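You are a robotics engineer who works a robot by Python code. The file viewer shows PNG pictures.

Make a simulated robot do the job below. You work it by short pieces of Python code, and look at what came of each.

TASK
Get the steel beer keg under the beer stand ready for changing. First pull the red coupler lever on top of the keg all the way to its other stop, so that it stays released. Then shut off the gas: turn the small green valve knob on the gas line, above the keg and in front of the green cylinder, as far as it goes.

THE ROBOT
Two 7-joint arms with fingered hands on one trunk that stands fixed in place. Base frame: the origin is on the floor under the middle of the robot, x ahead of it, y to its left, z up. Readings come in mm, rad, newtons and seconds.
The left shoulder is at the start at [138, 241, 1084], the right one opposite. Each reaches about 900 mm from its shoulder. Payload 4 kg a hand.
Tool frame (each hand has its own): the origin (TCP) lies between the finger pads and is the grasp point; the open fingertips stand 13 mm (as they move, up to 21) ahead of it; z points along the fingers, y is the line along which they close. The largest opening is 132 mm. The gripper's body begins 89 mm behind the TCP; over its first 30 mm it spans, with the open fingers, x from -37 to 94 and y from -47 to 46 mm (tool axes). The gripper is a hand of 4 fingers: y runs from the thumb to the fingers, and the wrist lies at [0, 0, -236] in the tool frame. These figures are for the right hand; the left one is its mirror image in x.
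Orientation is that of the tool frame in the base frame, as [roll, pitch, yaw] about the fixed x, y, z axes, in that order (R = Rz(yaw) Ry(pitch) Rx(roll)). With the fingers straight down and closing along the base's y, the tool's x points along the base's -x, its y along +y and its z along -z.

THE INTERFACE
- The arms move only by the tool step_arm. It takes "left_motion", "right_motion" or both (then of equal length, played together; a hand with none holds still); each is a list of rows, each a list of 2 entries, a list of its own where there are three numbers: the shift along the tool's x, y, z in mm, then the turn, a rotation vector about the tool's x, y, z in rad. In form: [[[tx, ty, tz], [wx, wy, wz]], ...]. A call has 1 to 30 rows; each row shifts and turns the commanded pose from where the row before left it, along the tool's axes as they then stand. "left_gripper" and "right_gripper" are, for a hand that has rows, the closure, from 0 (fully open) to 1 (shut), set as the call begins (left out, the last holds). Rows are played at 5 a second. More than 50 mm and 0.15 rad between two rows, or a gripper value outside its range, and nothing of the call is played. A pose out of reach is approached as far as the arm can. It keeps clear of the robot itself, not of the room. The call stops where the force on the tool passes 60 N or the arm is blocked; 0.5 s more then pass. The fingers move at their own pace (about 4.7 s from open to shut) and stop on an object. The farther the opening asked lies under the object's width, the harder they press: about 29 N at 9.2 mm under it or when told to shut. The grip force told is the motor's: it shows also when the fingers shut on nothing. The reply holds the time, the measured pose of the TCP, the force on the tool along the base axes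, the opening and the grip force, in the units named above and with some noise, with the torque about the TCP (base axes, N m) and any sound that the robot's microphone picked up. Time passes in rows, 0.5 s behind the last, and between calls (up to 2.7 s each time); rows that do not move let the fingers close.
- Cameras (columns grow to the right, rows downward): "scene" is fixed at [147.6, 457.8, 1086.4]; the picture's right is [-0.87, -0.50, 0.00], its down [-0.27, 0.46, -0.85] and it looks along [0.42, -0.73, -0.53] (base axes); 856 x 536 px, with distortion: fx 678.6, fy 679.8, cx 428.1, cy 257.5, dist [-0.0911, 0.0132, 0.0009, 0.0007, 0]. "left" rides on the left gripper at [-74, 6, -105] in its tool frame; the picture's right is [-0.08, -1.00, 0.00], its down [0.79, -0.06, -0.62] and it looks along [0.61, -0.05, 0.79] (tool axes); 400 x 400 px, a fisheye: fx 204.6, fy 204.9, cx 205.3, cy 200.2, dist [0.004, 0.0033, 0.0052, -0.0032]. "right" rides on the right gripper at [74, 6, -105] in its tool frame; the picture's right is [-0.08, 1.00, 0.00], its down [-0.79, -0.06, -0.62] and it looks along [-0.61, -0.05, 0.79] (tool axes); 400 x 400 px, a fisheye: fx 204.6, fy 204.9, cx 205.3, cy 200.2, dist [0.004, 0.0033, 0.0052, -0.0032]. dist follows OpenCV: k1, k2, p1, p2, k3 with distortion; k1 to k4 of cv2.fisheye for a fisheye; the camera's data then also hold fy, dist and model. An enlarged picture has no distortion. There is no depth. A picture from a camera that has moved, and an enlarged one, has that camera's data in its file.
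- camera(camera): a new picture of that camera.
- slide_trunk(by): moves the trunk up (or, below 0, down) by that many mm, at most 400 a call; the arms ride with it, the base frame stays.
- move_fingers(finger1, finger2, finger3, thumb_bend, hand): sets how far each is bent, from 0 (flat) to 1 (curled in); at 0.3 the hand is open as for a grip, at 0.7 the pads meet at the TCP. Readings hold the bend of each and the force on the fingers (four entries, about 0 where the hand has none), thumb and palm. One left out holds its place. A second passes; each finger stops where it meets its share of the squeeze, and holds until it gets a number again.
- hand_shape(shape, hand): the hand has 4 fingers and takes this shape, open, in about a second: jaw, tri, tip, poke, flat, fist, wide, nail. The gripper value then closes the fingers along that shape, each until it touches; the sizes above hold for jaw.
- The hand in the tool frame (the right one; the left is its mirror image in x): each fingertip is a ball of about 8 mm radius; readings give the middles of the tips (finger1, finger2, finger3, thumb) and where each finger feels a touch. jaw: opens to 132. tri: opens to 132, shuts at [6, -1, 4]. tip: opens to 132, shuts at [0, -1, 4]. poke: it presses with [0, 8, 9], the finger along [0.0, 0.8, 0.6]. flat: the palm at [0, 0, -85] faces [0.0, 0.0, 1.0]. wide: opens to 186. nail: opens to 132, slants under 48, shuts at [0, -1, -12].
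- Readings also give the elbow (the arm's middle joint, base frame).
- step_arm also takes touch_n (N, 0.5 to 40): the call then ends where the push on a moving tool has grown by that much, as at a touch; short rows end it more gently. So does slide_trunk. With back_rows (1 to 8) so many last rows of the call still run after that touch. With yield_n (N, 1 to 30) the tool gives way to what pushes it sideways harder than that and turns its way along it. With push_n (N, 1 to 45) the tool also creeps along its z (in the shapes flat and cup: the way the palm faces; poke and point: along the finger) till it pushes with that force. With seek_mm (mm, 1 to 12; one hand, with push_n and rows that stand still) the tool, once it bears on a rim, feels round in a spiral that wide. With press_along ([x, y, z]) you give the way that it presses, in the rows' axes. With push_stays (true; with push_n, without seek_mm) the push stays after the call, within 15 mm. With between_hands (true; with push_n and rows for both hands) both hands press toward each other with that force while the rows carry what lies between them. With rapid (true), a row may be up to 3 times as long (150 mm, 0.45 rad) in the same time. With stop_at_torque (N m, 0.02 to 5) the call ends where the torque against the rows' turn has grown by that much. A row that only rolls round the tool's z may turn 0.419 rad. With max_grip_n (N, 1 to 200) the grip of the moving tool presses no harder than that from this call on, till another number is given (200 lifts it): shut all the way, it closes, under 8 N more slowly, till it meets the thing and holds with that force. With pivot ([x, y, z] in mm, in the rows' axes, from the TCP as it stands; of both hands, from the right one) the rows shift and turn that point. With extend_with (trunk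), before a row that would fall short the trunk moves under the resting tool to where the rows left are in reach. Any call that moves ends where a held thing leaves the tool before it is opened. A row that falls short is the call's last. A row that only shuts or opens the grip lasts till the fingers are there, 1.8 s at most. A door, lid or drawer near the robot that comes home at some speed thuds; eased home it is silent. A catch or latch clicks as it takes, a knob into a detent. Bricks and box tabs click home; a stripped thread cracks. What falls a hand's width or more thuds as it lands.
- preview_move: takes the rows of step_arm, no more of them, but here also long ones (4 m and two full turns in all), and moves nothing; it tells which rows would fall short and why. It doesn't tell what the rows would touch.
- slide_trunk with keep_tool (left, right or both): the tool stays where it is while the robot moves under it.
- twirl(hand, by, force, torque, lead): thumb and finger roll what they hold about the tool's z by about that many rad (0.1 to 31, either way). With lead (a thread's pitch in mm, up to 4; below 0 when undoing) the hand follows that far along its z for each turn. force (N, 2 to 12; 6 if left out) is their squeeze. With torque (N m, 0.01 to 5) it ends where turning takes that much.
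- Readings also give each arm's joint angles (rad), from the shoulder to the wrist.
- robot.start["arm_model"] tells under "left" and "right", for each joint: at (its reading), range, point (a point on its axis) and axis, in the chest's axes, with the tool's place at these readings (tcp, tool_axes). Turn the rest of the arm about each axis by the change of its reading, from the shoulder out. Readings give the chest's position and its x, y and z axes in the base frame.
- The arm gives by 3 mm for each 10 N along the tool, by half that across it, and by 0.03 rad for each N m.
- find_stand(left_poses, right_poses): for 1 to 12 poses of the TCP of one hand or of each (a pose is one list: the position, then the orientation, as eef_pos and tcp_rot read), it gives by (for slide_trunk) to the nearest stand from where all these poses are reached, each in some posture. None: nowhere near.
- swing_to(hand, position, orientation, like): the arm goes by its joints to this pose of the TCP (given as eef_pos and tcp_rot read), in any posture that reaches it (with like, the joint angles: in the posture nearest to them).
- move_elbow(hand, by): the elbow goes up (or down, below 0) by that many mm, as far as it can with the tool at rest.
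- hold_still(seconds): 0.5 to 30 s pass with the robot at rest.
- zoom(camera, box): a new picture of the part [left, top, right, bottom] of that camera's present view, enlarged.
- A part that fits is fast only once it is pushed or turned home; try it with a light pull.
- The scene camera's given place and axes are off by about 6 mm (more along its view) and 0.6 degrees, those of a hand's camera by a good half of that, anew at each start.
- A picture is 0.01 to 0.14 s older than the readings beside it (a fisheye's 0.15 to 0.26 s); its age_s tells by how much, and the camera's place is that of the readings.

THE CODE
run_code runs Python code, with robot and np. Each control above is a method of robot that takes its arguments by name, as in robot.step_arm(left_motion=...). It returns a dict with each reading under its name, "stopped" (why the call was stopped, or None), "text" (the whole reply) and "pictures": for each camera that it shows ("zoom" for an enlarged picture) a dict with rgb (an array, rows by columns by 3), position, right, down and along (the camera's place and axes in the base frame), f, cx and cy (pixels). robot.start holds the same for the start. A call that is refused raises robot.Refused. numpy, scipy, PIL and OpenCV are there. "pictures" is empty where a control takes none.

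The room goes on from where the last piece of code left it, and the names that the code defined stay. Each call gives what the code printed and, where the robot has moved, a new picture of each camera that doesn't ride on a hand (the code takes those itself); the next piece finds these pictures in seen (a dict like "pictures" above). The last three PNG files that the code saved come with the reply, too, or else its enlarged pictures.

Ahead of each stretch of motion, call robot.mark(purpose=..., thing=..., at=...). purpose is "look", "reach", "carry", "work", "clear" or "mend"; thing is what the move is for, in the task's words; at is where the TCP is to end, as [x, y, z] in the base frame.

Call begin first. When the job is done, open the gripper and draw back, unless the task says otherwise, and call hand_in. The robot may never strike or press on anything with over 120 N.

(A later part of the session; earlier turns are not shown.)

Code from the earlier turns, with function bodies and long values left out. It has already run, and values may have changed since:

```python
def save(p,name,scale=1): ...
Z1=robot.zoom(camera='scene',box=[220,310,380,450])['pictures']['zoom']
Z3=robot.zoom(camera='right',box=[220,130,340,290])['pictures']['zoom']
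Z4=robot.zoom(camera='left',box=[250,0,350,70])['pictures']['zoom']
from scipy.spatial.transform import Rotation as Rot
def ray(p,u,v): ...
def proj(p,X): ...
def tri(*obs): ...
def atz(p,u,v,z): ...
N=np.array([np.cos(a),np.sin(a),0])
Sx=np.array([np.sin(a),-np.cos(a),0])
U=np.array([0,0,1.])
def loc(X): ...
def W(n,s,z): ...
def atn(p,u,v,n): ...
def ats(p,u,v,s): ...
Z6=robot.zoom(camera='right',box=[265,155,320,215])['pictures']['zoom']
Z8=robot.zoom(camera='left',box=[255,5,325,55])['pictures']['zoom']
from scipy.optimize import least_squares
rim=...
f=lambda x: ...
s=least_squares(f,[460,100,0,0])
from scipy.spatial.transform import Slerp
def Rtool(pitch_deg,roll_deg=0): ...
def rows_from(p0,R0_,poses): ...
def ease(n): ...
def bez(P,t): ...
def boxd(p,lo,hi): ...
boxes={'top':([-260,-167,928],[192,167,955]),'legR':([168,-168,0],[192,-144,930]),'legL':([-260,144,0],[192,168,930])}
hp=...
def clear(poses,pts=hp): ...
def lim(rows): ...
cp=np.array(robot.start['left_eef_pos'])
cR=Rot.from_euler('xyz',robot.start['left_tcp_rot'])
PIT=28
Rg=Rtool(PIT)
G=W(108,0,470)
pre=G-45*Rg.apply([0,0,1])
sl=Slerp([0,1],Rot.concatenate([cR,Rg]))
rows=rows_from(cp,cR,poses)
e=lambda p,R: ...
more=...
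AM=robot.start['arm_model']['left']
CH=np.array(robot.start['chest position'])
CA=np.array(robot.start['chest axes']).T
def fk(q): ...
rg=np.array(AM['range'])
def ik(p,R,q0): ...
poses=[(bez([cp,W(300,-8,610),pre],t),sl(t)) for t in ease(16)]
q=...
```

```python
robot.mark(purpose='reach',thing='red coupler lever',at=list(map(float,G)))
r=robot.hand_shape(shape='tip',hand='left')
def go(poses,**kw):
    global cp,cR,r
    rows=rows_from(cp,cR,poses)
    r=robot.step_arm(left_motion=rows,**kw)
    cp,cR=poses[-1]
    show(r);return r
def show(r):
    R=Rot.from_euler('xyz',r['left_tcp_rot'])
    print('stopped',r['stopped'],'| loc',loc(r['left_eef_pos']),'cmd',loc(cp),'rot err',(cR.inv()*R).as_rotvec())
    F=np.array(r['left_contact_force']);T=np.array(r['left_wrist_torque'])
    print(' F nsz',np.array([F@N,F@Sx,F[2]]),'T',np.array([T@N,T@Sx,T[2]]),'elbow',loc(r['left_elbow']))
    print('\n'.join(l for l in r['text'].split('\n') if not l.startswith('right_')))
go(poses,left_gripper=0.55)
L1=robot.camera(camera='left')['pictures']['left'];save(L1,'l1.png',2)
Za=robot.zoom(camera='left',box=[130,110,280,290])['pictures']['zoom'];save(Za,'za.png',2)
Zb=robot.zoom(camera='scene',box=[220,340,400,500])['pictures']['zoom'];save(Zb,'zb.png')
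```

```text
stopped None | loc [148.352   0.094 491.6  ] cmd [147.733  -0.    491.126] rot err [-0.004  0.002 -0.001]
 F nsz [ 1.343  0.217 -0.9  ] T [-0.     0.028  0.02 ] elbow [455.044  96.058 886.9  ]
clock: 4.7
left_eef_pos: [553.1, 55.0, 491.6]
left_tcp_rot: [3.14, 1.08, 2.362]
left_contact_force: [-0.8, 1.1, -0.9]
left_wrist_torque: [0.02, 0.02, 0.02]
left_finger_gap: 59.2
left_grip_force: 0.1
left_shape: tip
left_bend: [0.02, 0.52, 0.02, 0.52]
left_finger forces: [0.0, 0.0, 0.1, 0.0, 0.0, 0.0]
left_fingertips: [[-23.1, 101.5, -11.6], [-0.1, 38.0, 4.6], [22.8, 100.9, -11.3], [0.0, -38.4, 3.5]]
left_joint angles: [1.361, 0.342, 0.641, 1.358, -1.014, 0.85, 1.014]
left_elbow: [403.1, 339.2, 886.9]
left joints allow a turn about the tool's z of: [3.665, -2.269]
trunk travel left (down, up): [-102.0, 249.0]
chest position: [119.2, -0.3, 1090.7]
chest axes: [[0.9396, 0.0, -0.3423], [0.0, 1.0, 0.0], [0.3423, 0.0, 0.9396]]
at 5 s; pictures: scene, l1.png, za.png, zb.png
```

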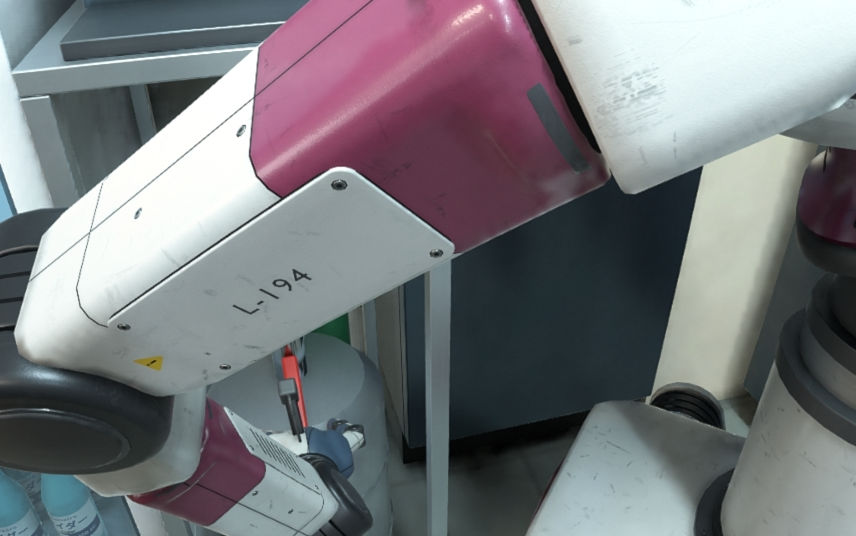

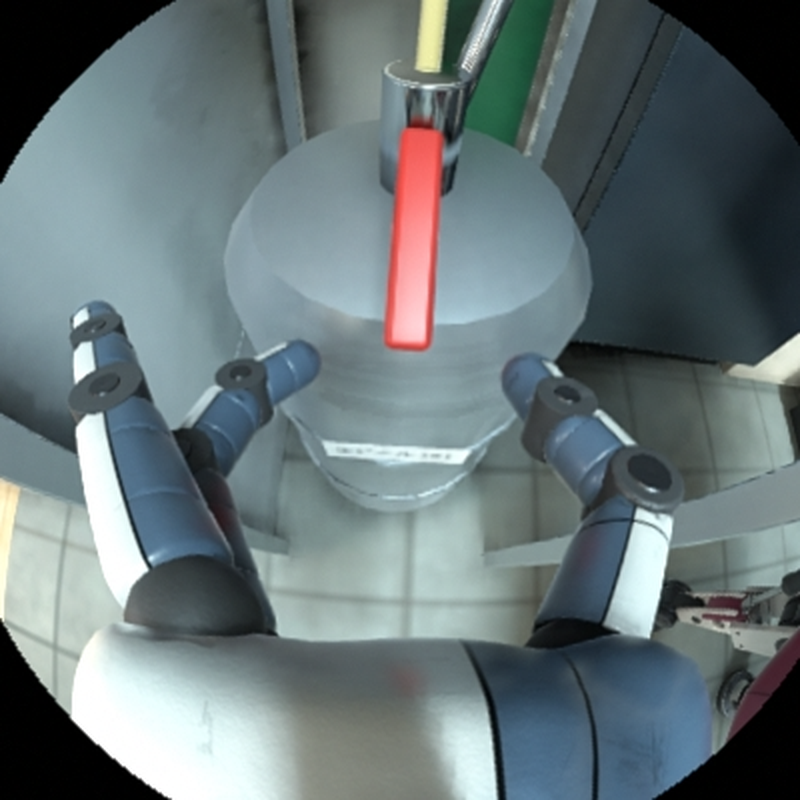

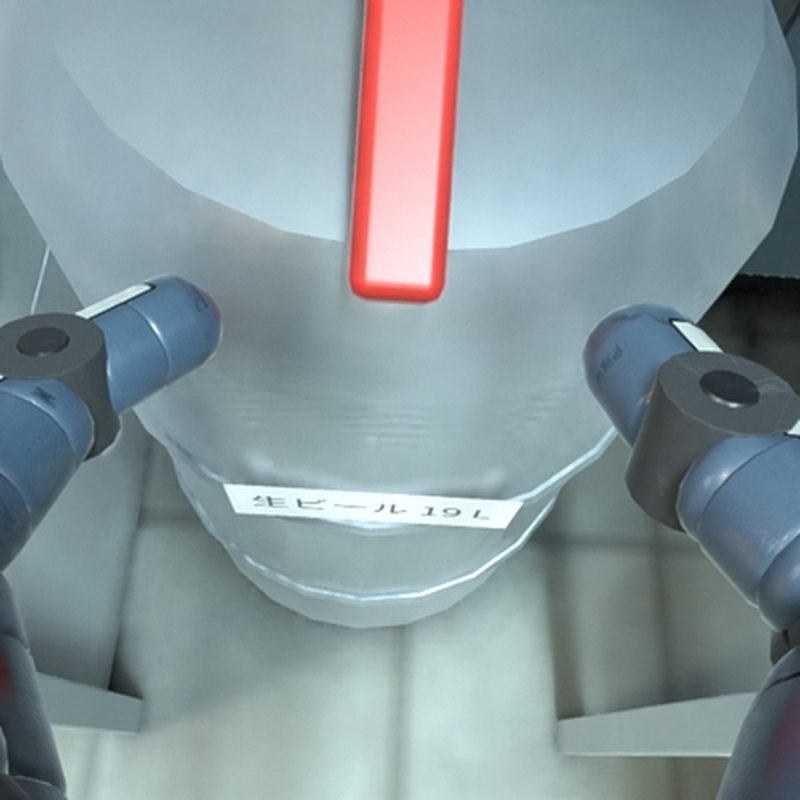

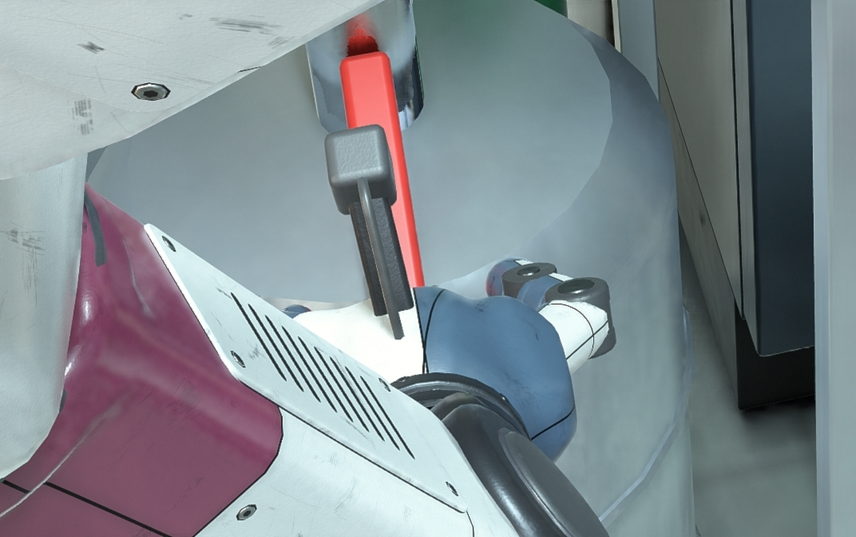

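```python
for nm,ob in [('tip R top',((Za,432/2,287/2),(Z6,580/2,140/2),(Z8,112/2,703/2))),('tip R top LL',((Za,432/2,287/2),(Z8,112/2,703/2))),('tip L top LL',((Za,363/2,283/2),(Z8,95/2,664/2))),
   ('root LL',((L1,423/2,131/2),(Z8,462/2,337/2))),('root all',((L1,423/2,131/2),(Z8,462/2,337/2),(Z6,306/2,545/2))),('hose',((L1,429/2,70/2),(Z4,280/2,267/2)))]:
    X,er=tri(*ob);print(nm,loc(X),er)
Rm=Rot.from_euler('xyz',r['left_tcp_rot'])
for t in r['left_fingertips']: print(proj(Za,r['left_eef_pos']+Rm.apply(t))*2)
print(loc(atz(Za,350/2,270/2,467)),loc(atz(Za,446/2,275/2,467)))
Zc=robot.zoom(camera='right',box=[265,135,335,215])['pictures']['zoom'];save(Zc,'zc.png',2)
for t in r['left_fingertips']: print(proj(Zc,r['left_eef_pos']+Rm.apply(t))*2)
```

```text
tip R top [117.292  -5.786 467.458] [1.8, 1.6, 0.4]
tip R top LL [116.188  -6.571 463.169] [0.8, 0.8]
tip L top LL [115.941   6.637 462.653] [0.2, 0.2]
root LL [ 24.696   0.542 507.295] [0.8, 0.8]
root all [ 27.795   1.127 510.469] [1.8, 1.3, 1.0]
hose [ -3.731  -0.276 529.016] [0.5, 0.5]
[-419.497  213.894]
[160.131 332.016]
[-254.21   484.685]
[634.986 366.185]
[115.893   9.547 467.   ] [115.484  -9.742 467.   ]
[814.613 550.539]
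[634.693 378.152]
[802.75  422.844]
[491.012 206.456]
at 5 s; pictures: zc.png
```

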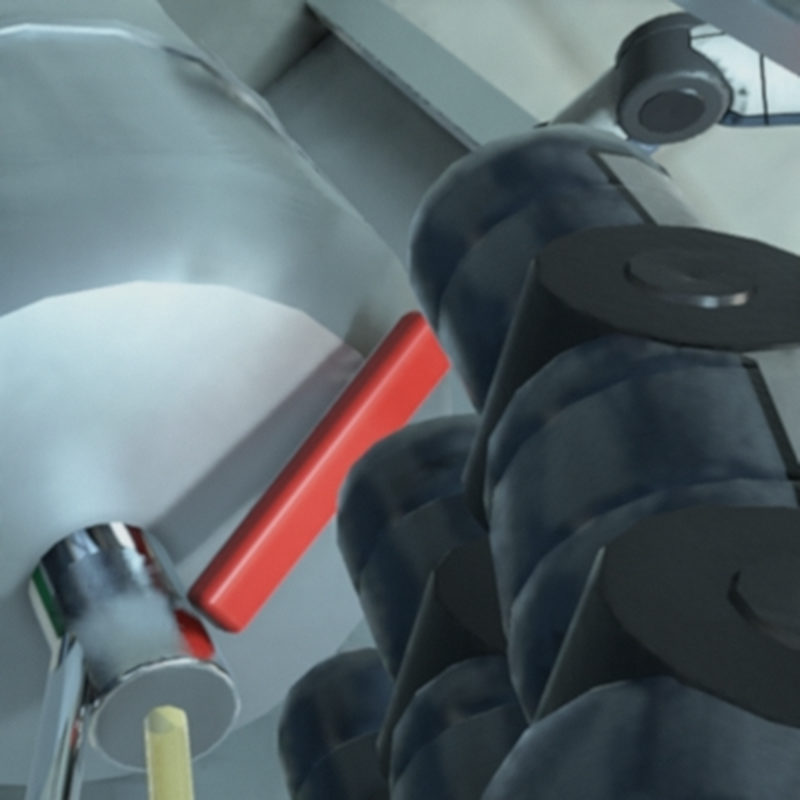

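```python
G=W(109,0.2,466)
robot.mark(purpose='reach',thing='red coupler lever',at=list(map(float,G)))
p0=cp.copy()
go([(p0+(G-p0)*t,Rg) for t in ease(6)],left_gripper=0.74,touch_n=6)
if not r['stopped']:
    go([(G,Rg)],left_gripper=1.0)
L2=robot.camera(camera='left')['pictures']['left'];save(L2,'l2.png',2)
Za2=robot.zoom(camera='left',box=[155,130,255,230])['pictures']['zoom'];save(Za2,'za.png',2)
Zc=robot.zoom(camera='right',box=[265,135,335,215])['pictures']['zoom'];save(Zc,'zc.png',2)
```

```text
stopped None | loc [109.039  -0.751 465.5  ] cmd [109.    0.2 466. ] rot err [-0.004  0.002 -0.001]
 F nsz [ 0.779 -0.209 -0.3  ] T [ 0.014  0.028 -0.01 ] elbow [433.094  64.02  867.3  ]
clock: 7.1
left_eef_pos: [580.4, 26.7, 465.5]
left_tcp_rot: [3.14, 1.08, 2.362]
left_contact_force: [-0.7, 0.4, -0.3]
left_wrist_torque: [0.01, 0.03, -0.01]
left_finger_gap: 33.8
left_grip_force: 0.0
left_shape: tip
left_bend: [0.04, 0.6, 0.04, 0.59]
left_finger forces: [0.0, 0.0, 0.0, 0.0, 0.0, 0.0]
left_fingertips: [[-23.6, 98.8, -9.5], [0.0, 25.0, 5.3], [22.4, 98.7, -9.4], [0.5, -26.2, 3.3]]
left_joint angles: [1.297, 0.227, 0.661, 1.127, -1.044, 0.777, 1.133]
left_elbow: [396.1, 301.0, 867.3]
left joints allow a turn about the tool's z of: [3.84, -2.094]
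trunk travel left (down, up): [-102.0, 249.0]
chest position: [119.4, -0.3, 1090.6]
chest axes: [[0.9395, 0.0, -0.3425], [0.0, 1.0, 0.0], [0.3425, 0.0, 0.9395]]
stopped None | loc [107.621   0.234 465.5  ] cmd [109.    0.2 466. ] rot err [-0.004  0.    -0.   ]
 F nsz [-2.479  1.193  0.1  ] T [-0.057 -0.014  0.06 ] elbow [433.094  64.02  867.3  ]
clock: 8.8
left_eef_pos: [582.1, 26.4, 465.5]
left_tcp_rot: [3.138, 1.082, 2.36]
left_contact_force: [2.6, -0.9, 0.1]
left_mean force: [0.59, 0.01, 0.04]
left_wrist_torque: [0.03, -0.05, 0.06]
left_finger_gap: 15.2
left_grip_force: 28.9
left_shape: tip
left_bend: [0.14, 0.66, 0.14, 0.65]
left_finger forces: [0.0, 27.5, 0.0, 0.1, 26.4, 0.0]
left_fingertips: [[-22.9, 89.4, -2.4], [0.0, 14.1, 5.1], [22.6, 89.7, -2.3], [0.0, -16.1, 3.3]]
left_touch: [-, [-0.5, 9.6, 4.5], -, [0.4, -10.0, 3.1]]
left_joint angles: [1.297, 0.227, 0.661, 1.127, -1.04, 0.777, 1.127]
left_elbow: [396.1, 301.0, 867.3]
left joints allow a turn about the tool's z of: [3.84, -2.094]
trunk travel left (down, up): [-102.0, 249.0]
chest position: [119.5, -0.3, 1090.6]
chest axes: [[0.9395, 0.0, -0.3426], [0.0, 1.0, 0.0], [0.3426, 0.0, 0.9395]]
at 9 s; pictures: scene, l2.png, za.png, zc.png
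```

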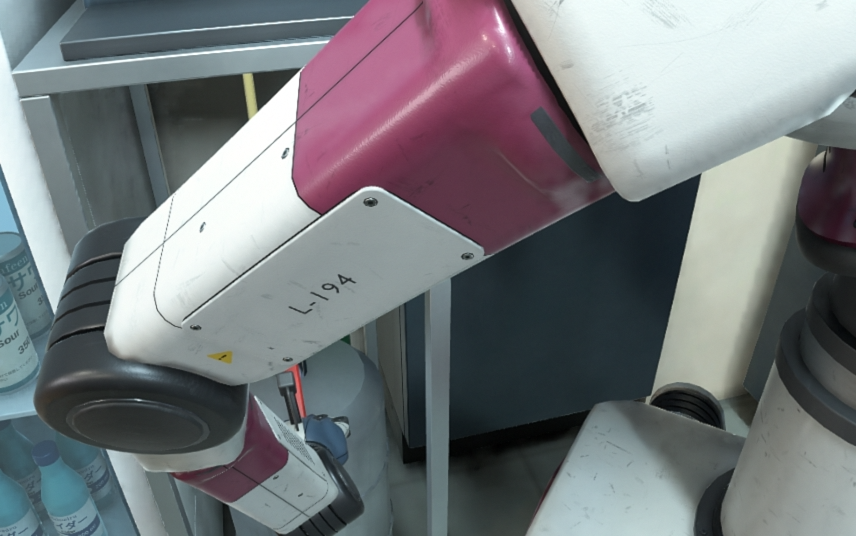

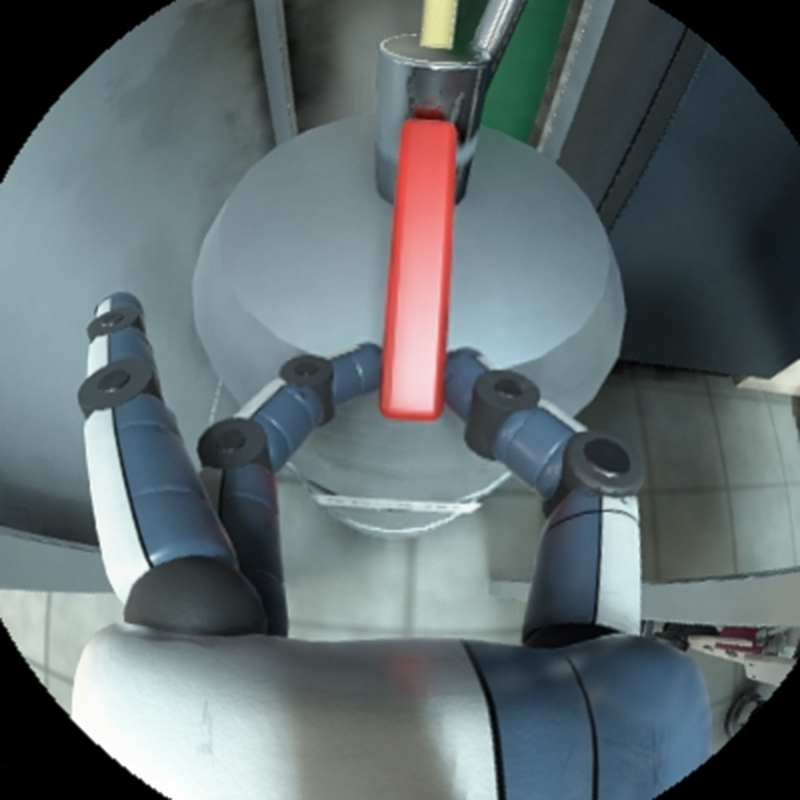

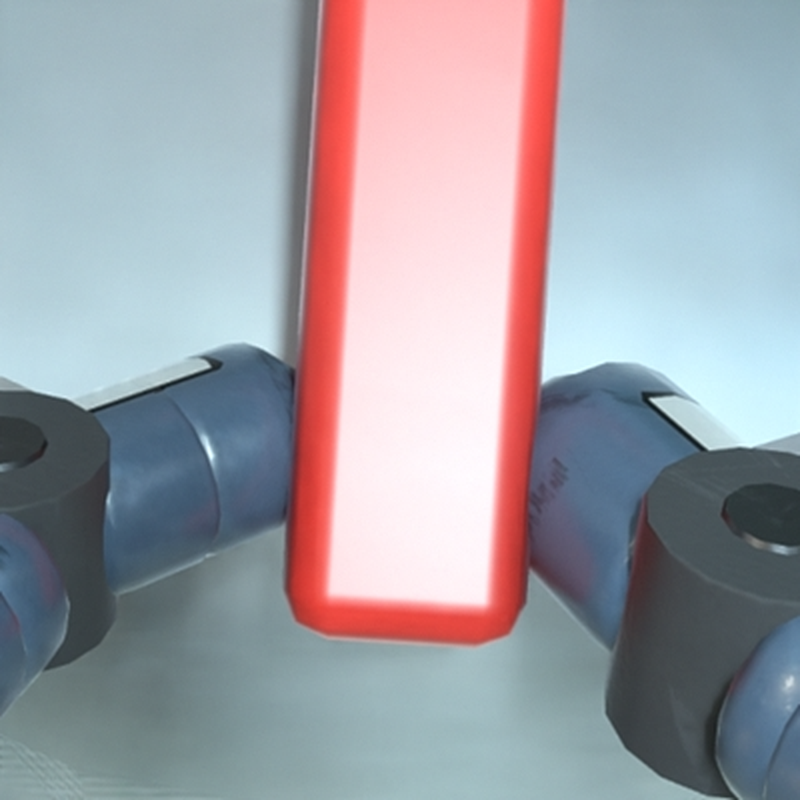

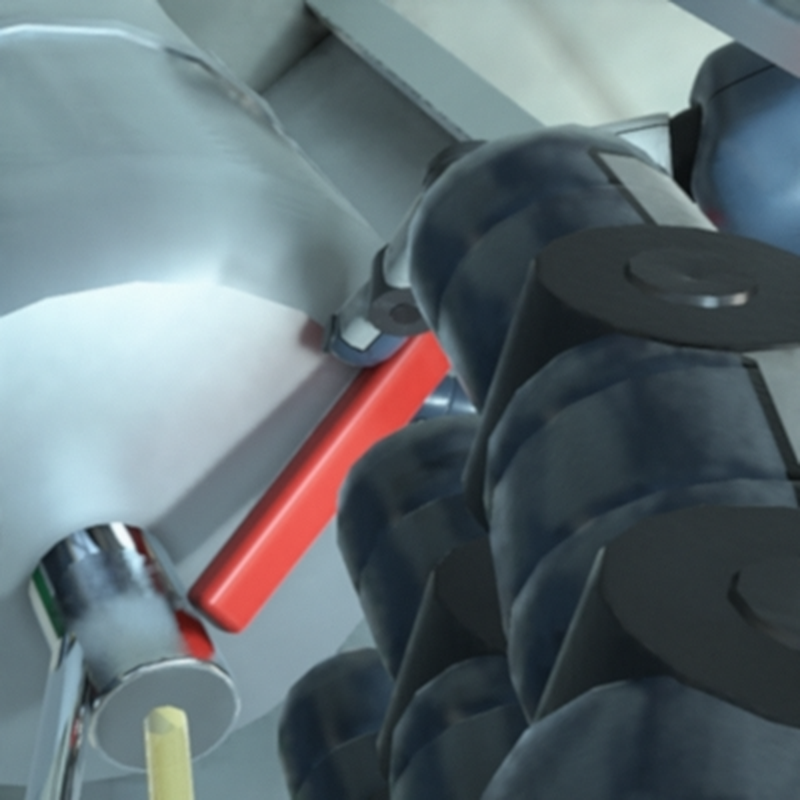

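```python
H=np.array([24.,503.5]);P0=loc(G+4*Rg.apply([0,0,1]))[[0,2]]
rad=np.linalg.norm(P0-H);a0=np.arctan2(*(P0-H)[::-1]);print(rad,np.degrees(a0))
def arc(d,dr=0):
    an=a0+np.radians(d);R=Rtool(PIT+0.3*d)
    return W(H[0]+(rad+dr)*np.cos(an),0.2,H[1]+(rad+dr)*np.sin(an))-4*R.apply([0,0,1]),R
robot.mark(purpose='work',thing='red coupler lever',at=list(map(float,arc(60)[0])))
go([arc(d) for d in np.arange(3,36.1,3)],touch_n=22)
L3=robot.camera(camera='left')['pictures']['left'];save(L3,'l2.png',2)
Zc=robot.zoom(camera='right',box=[265,135,335,215])['pictures']['zoom'];save(Zc,'zc.png',2)
```

```text
90.48583925505527 -25.796930067296074
stopped stopped in row 12 (left hand): the held thing left the tool; the commanded pose is now the measured one | loc [117.179  -3.197 523.1  ] cmd [116.172   0.2   522.035] rot err [ 0.001 -0.001  0.005]
 F nsz [0.14  0.425 0.6  ] T [-0.028  0.056  0.01 ] elbow [411.432 111.604 948.5  ]
clock: 11.9
left_eef_pos: [572.9, 30.7, 523.1]
left_tcp_rot: [3.137, 0.895, 2.352]
left_contact_force: [0.2, 0.4, 0.6]
left_wrist_torque: [0.06, 0.02, 0.01]
left_finger_gap: 5.0
left_grip_force: 0.0
left_shape: tip
left_bend: [0.06, 0.71, 0.07, 0.67]
left_finger forces: [0.0, 0.0, 0.0, 0.0, 0.0, 0.0]
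left_fingertips: [[-23.2, 98.4, -8.3], [0.0, 6.0, 4.3], [22.4, 97.8, -8.0], [-0.3, -11.9, 2.3]]
left_joint angles: [1.571, 0.281, 0.604, 1.52, -0.632, 0.689, 0.81]
left_elbow: [445.0, 319.5, 948.5]
left joints allow a turn about the tool's z of: [1.92, -5.061]
trunk travel left (down, up): [-102.0, 249.0]
chest position: [118.8, -0.4, 1090.9]
chest axes: [[0.9398, 0.0, -0.3416], [0.0, 1.0, 0.0001], [0.3416, -0.0001, 0.9398]]
stopped in row 12 (left hand): the held thing left the tool; the commanded pose is now the measured one
at 12 s; pictures: scene, l2.png, zc.png
```

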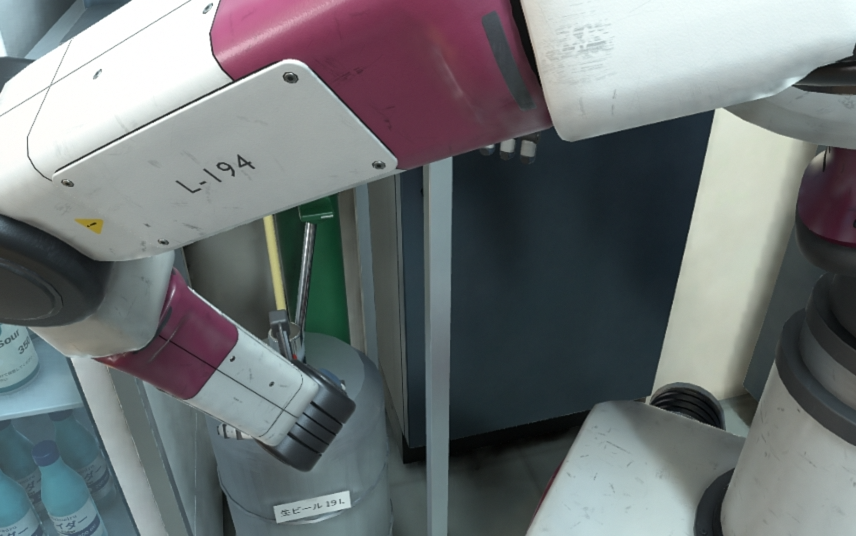

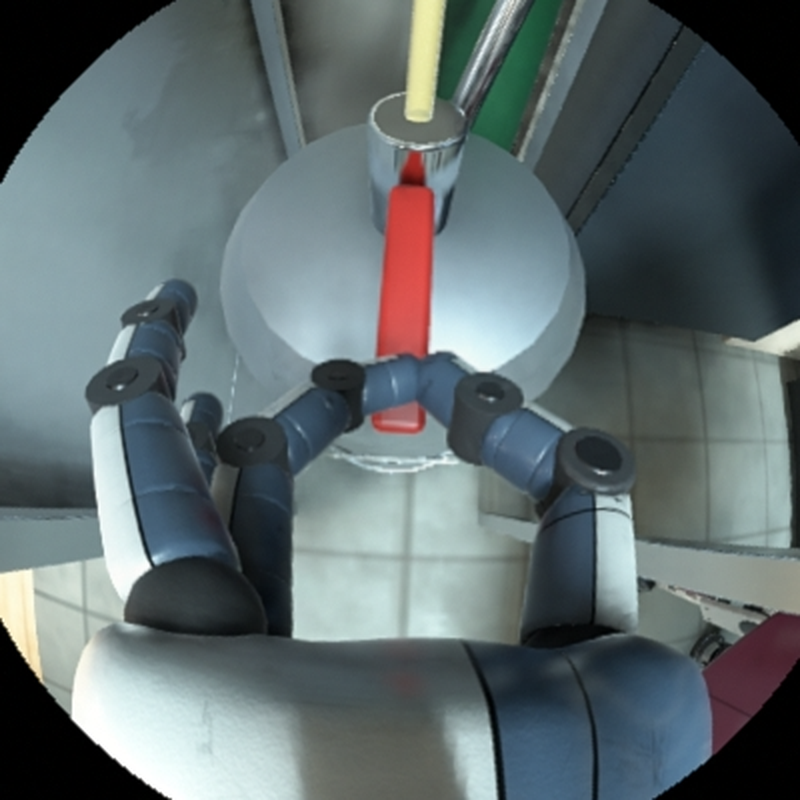

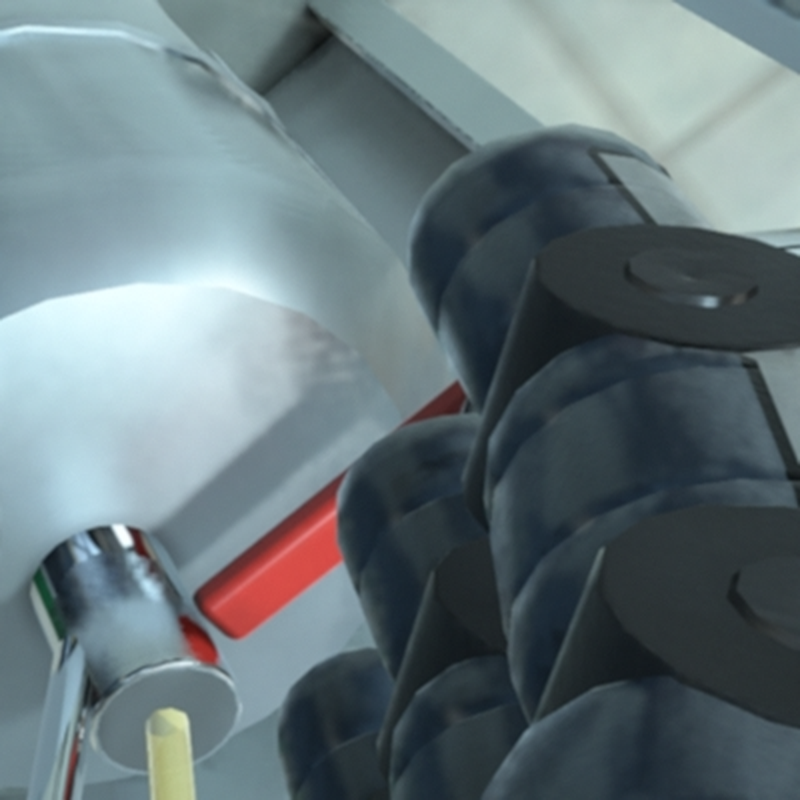

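```python
cp=np.array(r['left_eef_pos']);cR=Rot.from_euler('xyz',r['left_tcp_rot'])
Za3=robot.zoom(camera='left',box=[135,80,275,230])['pictures']['zoom'];save(Za3,'za.png',2)
Zc3=robot.zoom(camera='right',box=[275,160,320,205])['pictures']['zoom'];save(Zc3,'zc.png',2)
print('old lower edge',[ats(Zc,u/2,v/2,-10) for u,v in [(190,593),(405,315)]])
print('new lower edge',[ats(Zc,u/2,v/2,-10) for u,v in [(196,594),(457,381)]])
print('old upper edge',[ats(Zc,u/2,v/2,10) for u,v in [(238,628),(340,495)]])
print('new upper edge',[ats(Zc,u/2,v/2,10) for u,v in [(241,638),(343,560)]])
print('tip',[(z,loc(atz(L3,373/2,424/2,z)),loc(atz(L3,424/2,427/2,z))) for z in (495,505,515)])
print('LL tip old',loc(tri((Za2,408/2,605/2),(Z8,103/2,683/2),(Za,398/2,283/2))[0]))
```

```text
old lower edge [array([ 25.764, -10.   , 507.971]), array([113.992, -10.   , 466.825])]
new lower edge [array([ 27.092, -10.   , 509.853]), array([112.542, -10.   , 502.875])]
old upper edge [array([ 27.607,  10.   , 509.455]), array([ 70.512,  10.   , 488.899])]
new upper edge [array([ 26.954,  10.   , 513.598]), array([ 61.344,  10.   , 511.707])]
tip [(495, array([125.351,   8.025, 495.   ]), array([125.433, -10.973, 495.   ])), (505, array([127.05 ,   7.596, 505.   ]), array([127.127, -10.135, 505.   ])), (515, array([128.75 ,   7.166, 515.   ]), array([128.821,  -9.298, 515.   ]))]
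LL tip old [116.757  -0.176 464.133]
at 12 s; pictures: za.png, zc.png
```

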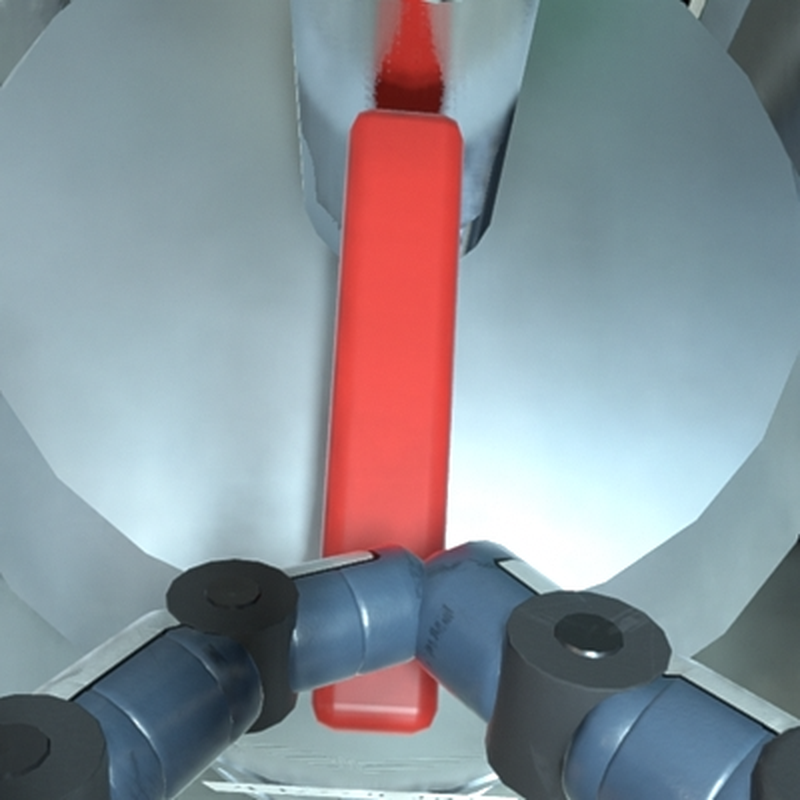

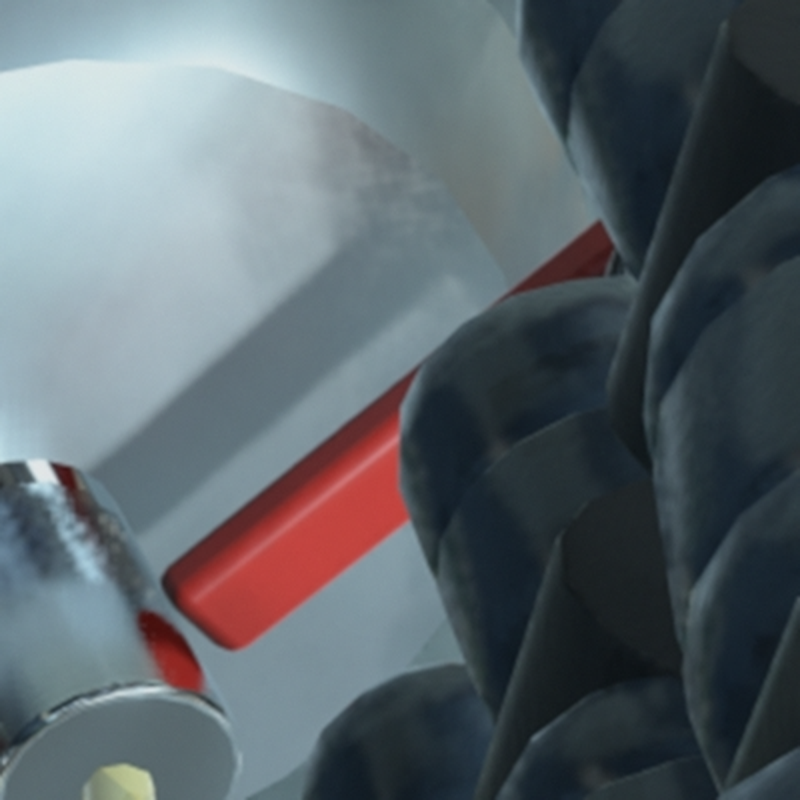

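```python
def show(r):
    R=Rot.from_euler('xyz',r['left_tcp_rot'])
    print('stopped',r['stopped'],'| loc',loc(r['left_eef_pos']),'cmd',loc(cp),'rot err',(cR.inv()*R).as_rotvec())
    F=np.array(r.get('left_mean force',r['left_contact_force']));T=np.array(r['left_wrist_torque'])
    print(' F nsz',np.array([F@N,F@Sx,F[2]]),'T',np.array([T@N,T@Sx,T[2]]),'elbow',loc(r['left_elbow']))
    print('\n'.join('  '+l for l in r['text'].split('\n') if not l.startswith(('right','chest','trunk','left_eef','left_tcp','left_elbow','left_wrist','left_shape'))))
def sync():
    global cp,cR
    cp=np.array(r['left_eef_pos']);cR=Rot.from_euler('xyz',r['left_tcp_rot'])
robot.mark(purpose='mend',thing='red coupler lever',at=list(map(float,arc(9,-3)[0])))
go([arc(37,0)]*4+[arc(36,0)],left_gripper=0.68)
if r['left_finger_gap']>33:
    go([arc(d,-3*t) for d,t in zip(36-27*ease(6),ease(6))],touch_n=6)
    if not r['stopped']:
        go([(cp,cR)],left_gripper=1.0)
    else: sync()
L4=robot.camera(camera='left')['pictures']['left'];save(L4,'l2.png',2)
Zc=robot.zoom(camera='right',box=[265,135,335,215])['pictures']['zoom'];save(Zc,'zc.png',2)
```

```text
stopped None | loc [116.672   0.407 522.   ] cmd [116.172   0.2   522.035] rot err [0.005 0.006 0.   ]
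 F nsz [-0.287  1.13   0.3  ] T [ 0.035 -0.021 -0.02 ] elbow [413.836 111.612 948.3  ]
  clock: 13.3
  left_contact_force: [1.0, 0.6, 0.3]
  left_finger_gap: 40.8
  left_grip_force: 0.0
  left_bend: [0.01, 0.57, 0.02, 0.57]
  left_finger forces: [0.0, 0.0, 0.0, 0.0, 0.0, 0.1]
  left_fingertips: [[-22.4, 101.8, -11.5], [0.1, 29.1, 5.9], [23.3, 101.0, -11.3], [0.2, -31.3, 3.6]]
  left_joint angles: [1.574, 0.283, 0.604, 1.515, -0.634, 0.675, 0.817]
  left joints allow a turn about the tool's z of: [2.094, -4.887]
stopped None | loc [108.82    1.158 479.6  ] cmd [111.193   0.2   480.26 ] rot err [0.002 0.004 0.001]
 F nsz [ 0.07   0.212 -0.2  ] T [-0.007 -0.007  0.01 ] elbow [432.604  82.828 885.9  ]
  clock: 15.4
  left_contact_force: [0.1, 0.2, -0.2]
  left_finger_gap: 40.8
  left_grip_force: 0.0
  left_bend: [0.01, 0.57, 0.02, 0.57]
  left_finger forces: [0.1, 0.1, 0.0, 0.1, 0.1, 0.1]
  left_fingertips: [[-22.4, 101.8, -11.5], [0.1, 29.1, 5.9], [23.3, 101.0, -11.3], [0.2, -31.3, 3.6]]
  left_joint angles: [1.365, 0.262, 0.663, 1.243, -0.96, 0.733, 1.042]
  left joints allow a turn about the tool's z of: [3.142, -5.76]
stopped None | loc [109.104   0.876 479.6  ] cmd [111.193   0.2   480.26 ] rot err [0.002 0.004 0.001]
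 F nsz [ 0.092 -0.134 -0.16 ] T [-0.014 -0.028  0.02 ] elbow [432.604  82.828 885.9  ]
  clock: 17.4
  left_contact_force: [0.3, -0.4, -0.6]
  left_mean force: [-0.16, -0.03, -0.16]
  left_finger_gap: 0.0
  left_grip_force: 2.5
  left_bend: [0.01, 0.71, 0.02, 0.7]
  left_finger forces: [0.1, 0.0, 0.1, 0.0, 0.6, 0.0]
  left_fingertips: [[-22.4, 101.8, -11.5], [0.6, 5.8, 6.3], [23.3, 101.0, -11.3], [0.6, -8.9, 4.3]]
  left_touch: [-, -, -, [-4.4, -11.0, -17.0]]
  left_joint angles: [1.365, 0.262, 0.663, 1.244, -0.958, 0.733, 1.038]
  left joints allow a turn about the tool's z of: [3.142, -5.76]
at 18 s; pictures: scene, l2.png, zc.png
```

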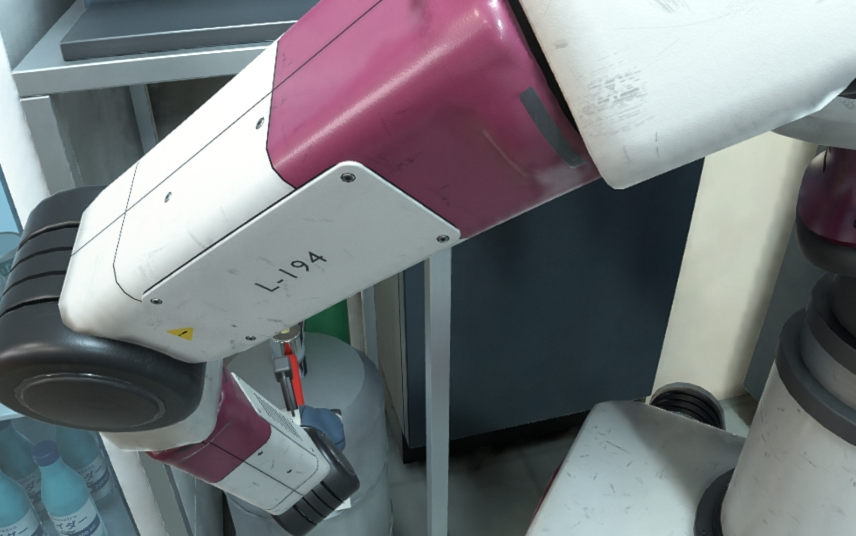

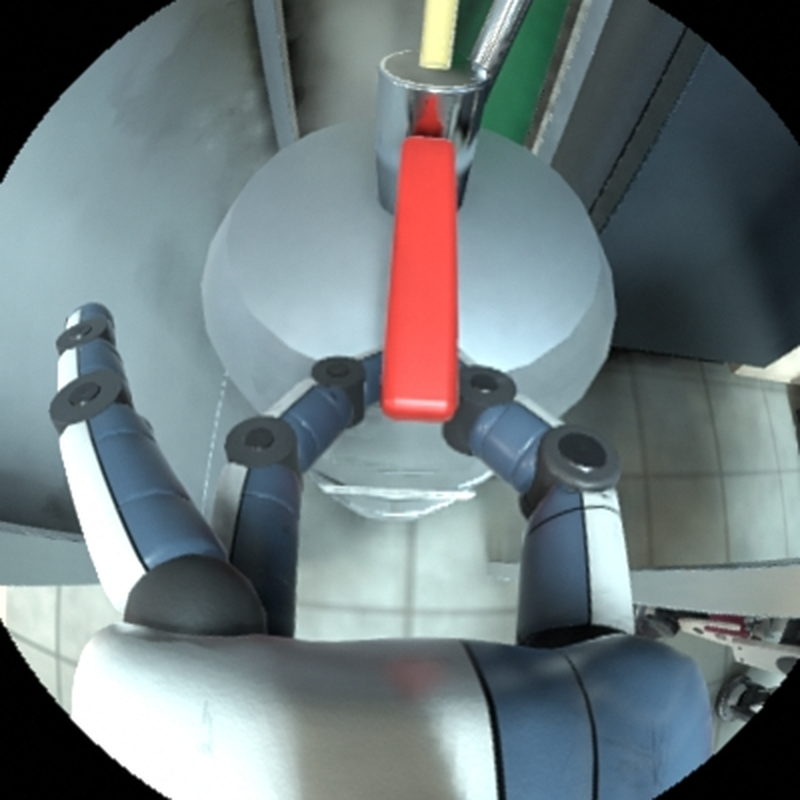

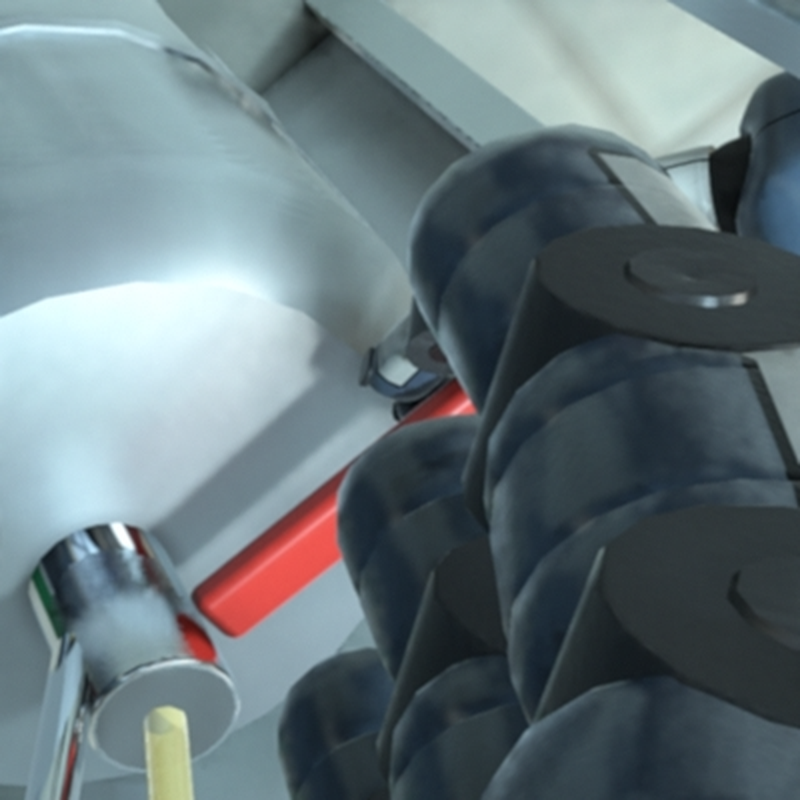

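```python
cp=W(109.3,0.8,479.7);cR=cR*Rot.from_rotvec([0.003,0.003,0])
robot.mark(purpose='work',thing='red coupler lever',at=list(map(float,arc(60,-3)[0])))
go([arc(d,-4) for d in np.arange(11,27.1,2)],touch_n=25)
if r['stopped']: sync()
L5=robot.camera(camera='left')['pictures']['left'];save(L5,'l2.png',2)
Zc=robot.zoom(camera='right',box=[265,135,335,215])['pictures']['zoom'];save(Zc,'zc.png',2)
```

```text
stopped stopped in row 9 (left hand): the force on the tool changed by as much as was asked; the commanded pose now lies on the row's line, as far along as the tool got | loc [113.566  -1.018 491.4  ] cmd [113.699   0.2   507.673] rot err [-0.002 -0.017 -0.003]
 F nsz [ -0.986  -1.276 -10.1  ] T [ 0.007 -0.064 -0.01 ] elbow [424.853  95.458 906.6  ]
  clock: 19.8
  left_contact_force: [-0.2, -1.6, -10.1]
  left_finger_gap: 0.0
  left_grip_force: 28.6
  left_bend: [0.26, 0.72, 0.26, 0.7]
  left_finger forces: [0.0, 0.1, 0.1, 0.0, 0.1, 0.0]
  left_fingertips: [[-23.5, 78.2, 3.1], [0.5, 1.5, 4.6], [23.1, 77.7, 3.9], [0.7, -9.1, 2.1]]
  left_joint angles: [1.442, 0.274, 0.648, 1.361, -0.806, 0.702, 0.92]
  left joints allow a turn about the tool's z of: [2.443, -5.236]
  stopped in row 9 (left hand): the force on the tool changed by as much as was asked; the commanded pose now lies on the row's line, as far along as the tool got
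at 20 s; pictures: scene, l2.png, zc.png
```

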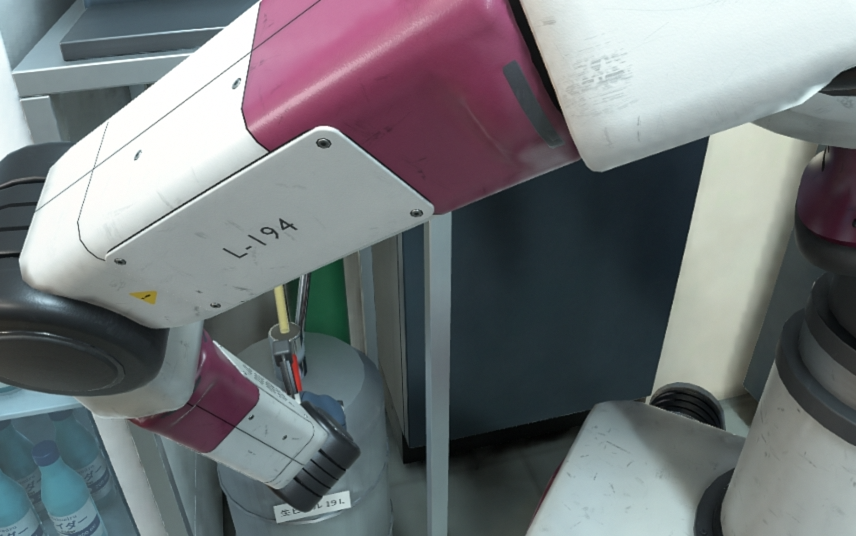

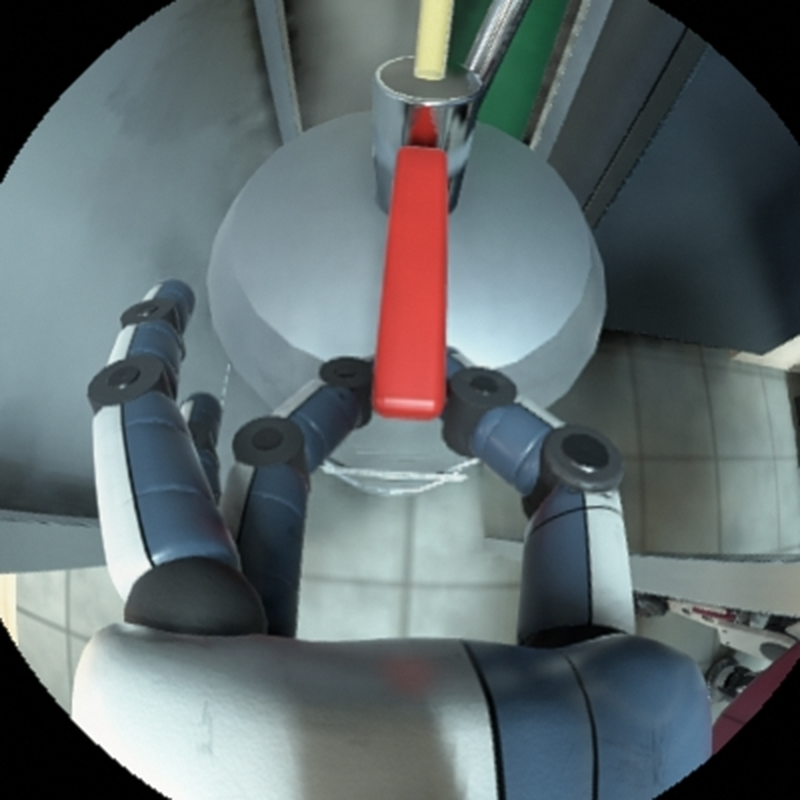

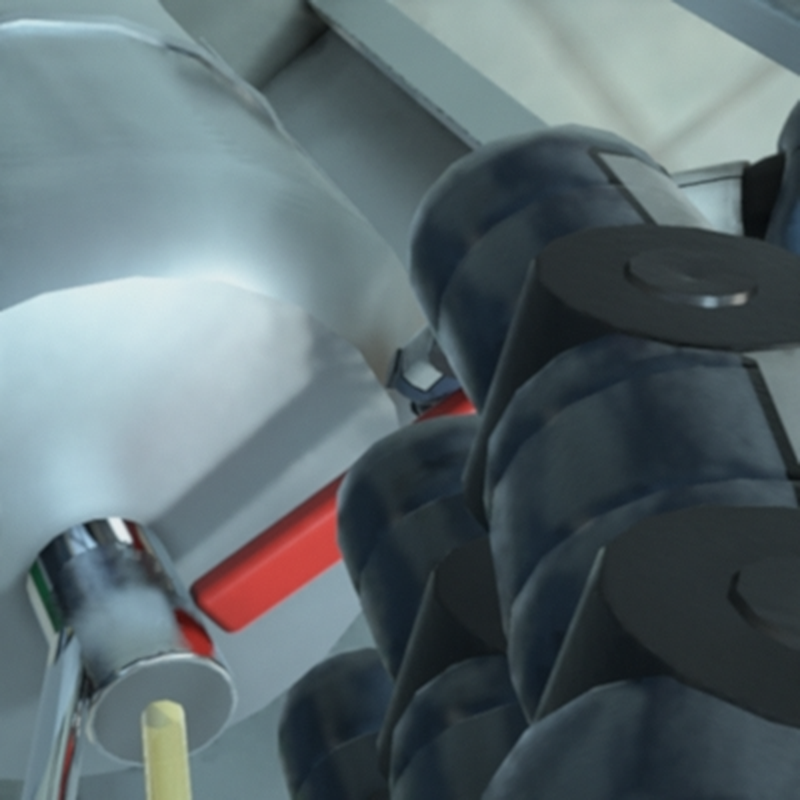

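```python
cp=W(113.6,0.2,492.9);cR=Rtool(PIT+0.3*27)*Rot.from_rotvec([0,-0.017,0])
print(np.degrees(np.arcsin(-cR.apply([0,0,1])[2])))
def quiet(poses,**kw):
    global cp,cR,r
    r=robot.step_arm(left_motion=rows_from(cp,cR,poses),**kw);cp,cR=poses[-1]
    F=np.array(r['left_contact_force']);T=np.array(r['left_wrist_torque']);R=Rot.from_euler('xyz',r['left_tcp_rot'])
    print('cmd',loc(cp).round(1),'meas',loc(r['left_eef_pos']).round(1),'F',np.array([F@N,F@Sx,F[2]]).round(1),'T',np.array([T@N,T@Sx,T[2]]).round(2),'re',(cR.inv()*R).as_rotvec(),r['stopped'],[l for l in r['text'].split('\n') if 'sound' in l or 'click' in l or 'heard' in l])
    return np.linalg.norm(F)
for d in (21,24,27,30,33):
    f=quiet([arc(d,-4)])
    if f>34 or r['stopped']: break
L6=robot.camera(camera='left')['pictures']['left'];save(L6,'l2.png',2)
Zc=robot.zoom(camera='right',box=[265,135,335,215])['pictures']['zoom'];save(Zc,'zc.png',2)
```

```text
35.12597174827759
cmd [113.5   0.2 498.5] meas [114.9  -1.9 492.5] F [ -0.6  -3.5 -29.4] T [ 0.   -0.1   0.02] re [ 0.001  0.011 -0.006] None []
cmd [113.7   0.2 503.1] meas [115.2  -1.9 492.9] F [  0.   -2.1 -46.8] T [ 0.07 -0.14 -0.03] re [ 0.001  0.012 -0.004] None []
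at 21 s; pictures: scene, l2.png, zc.png
```

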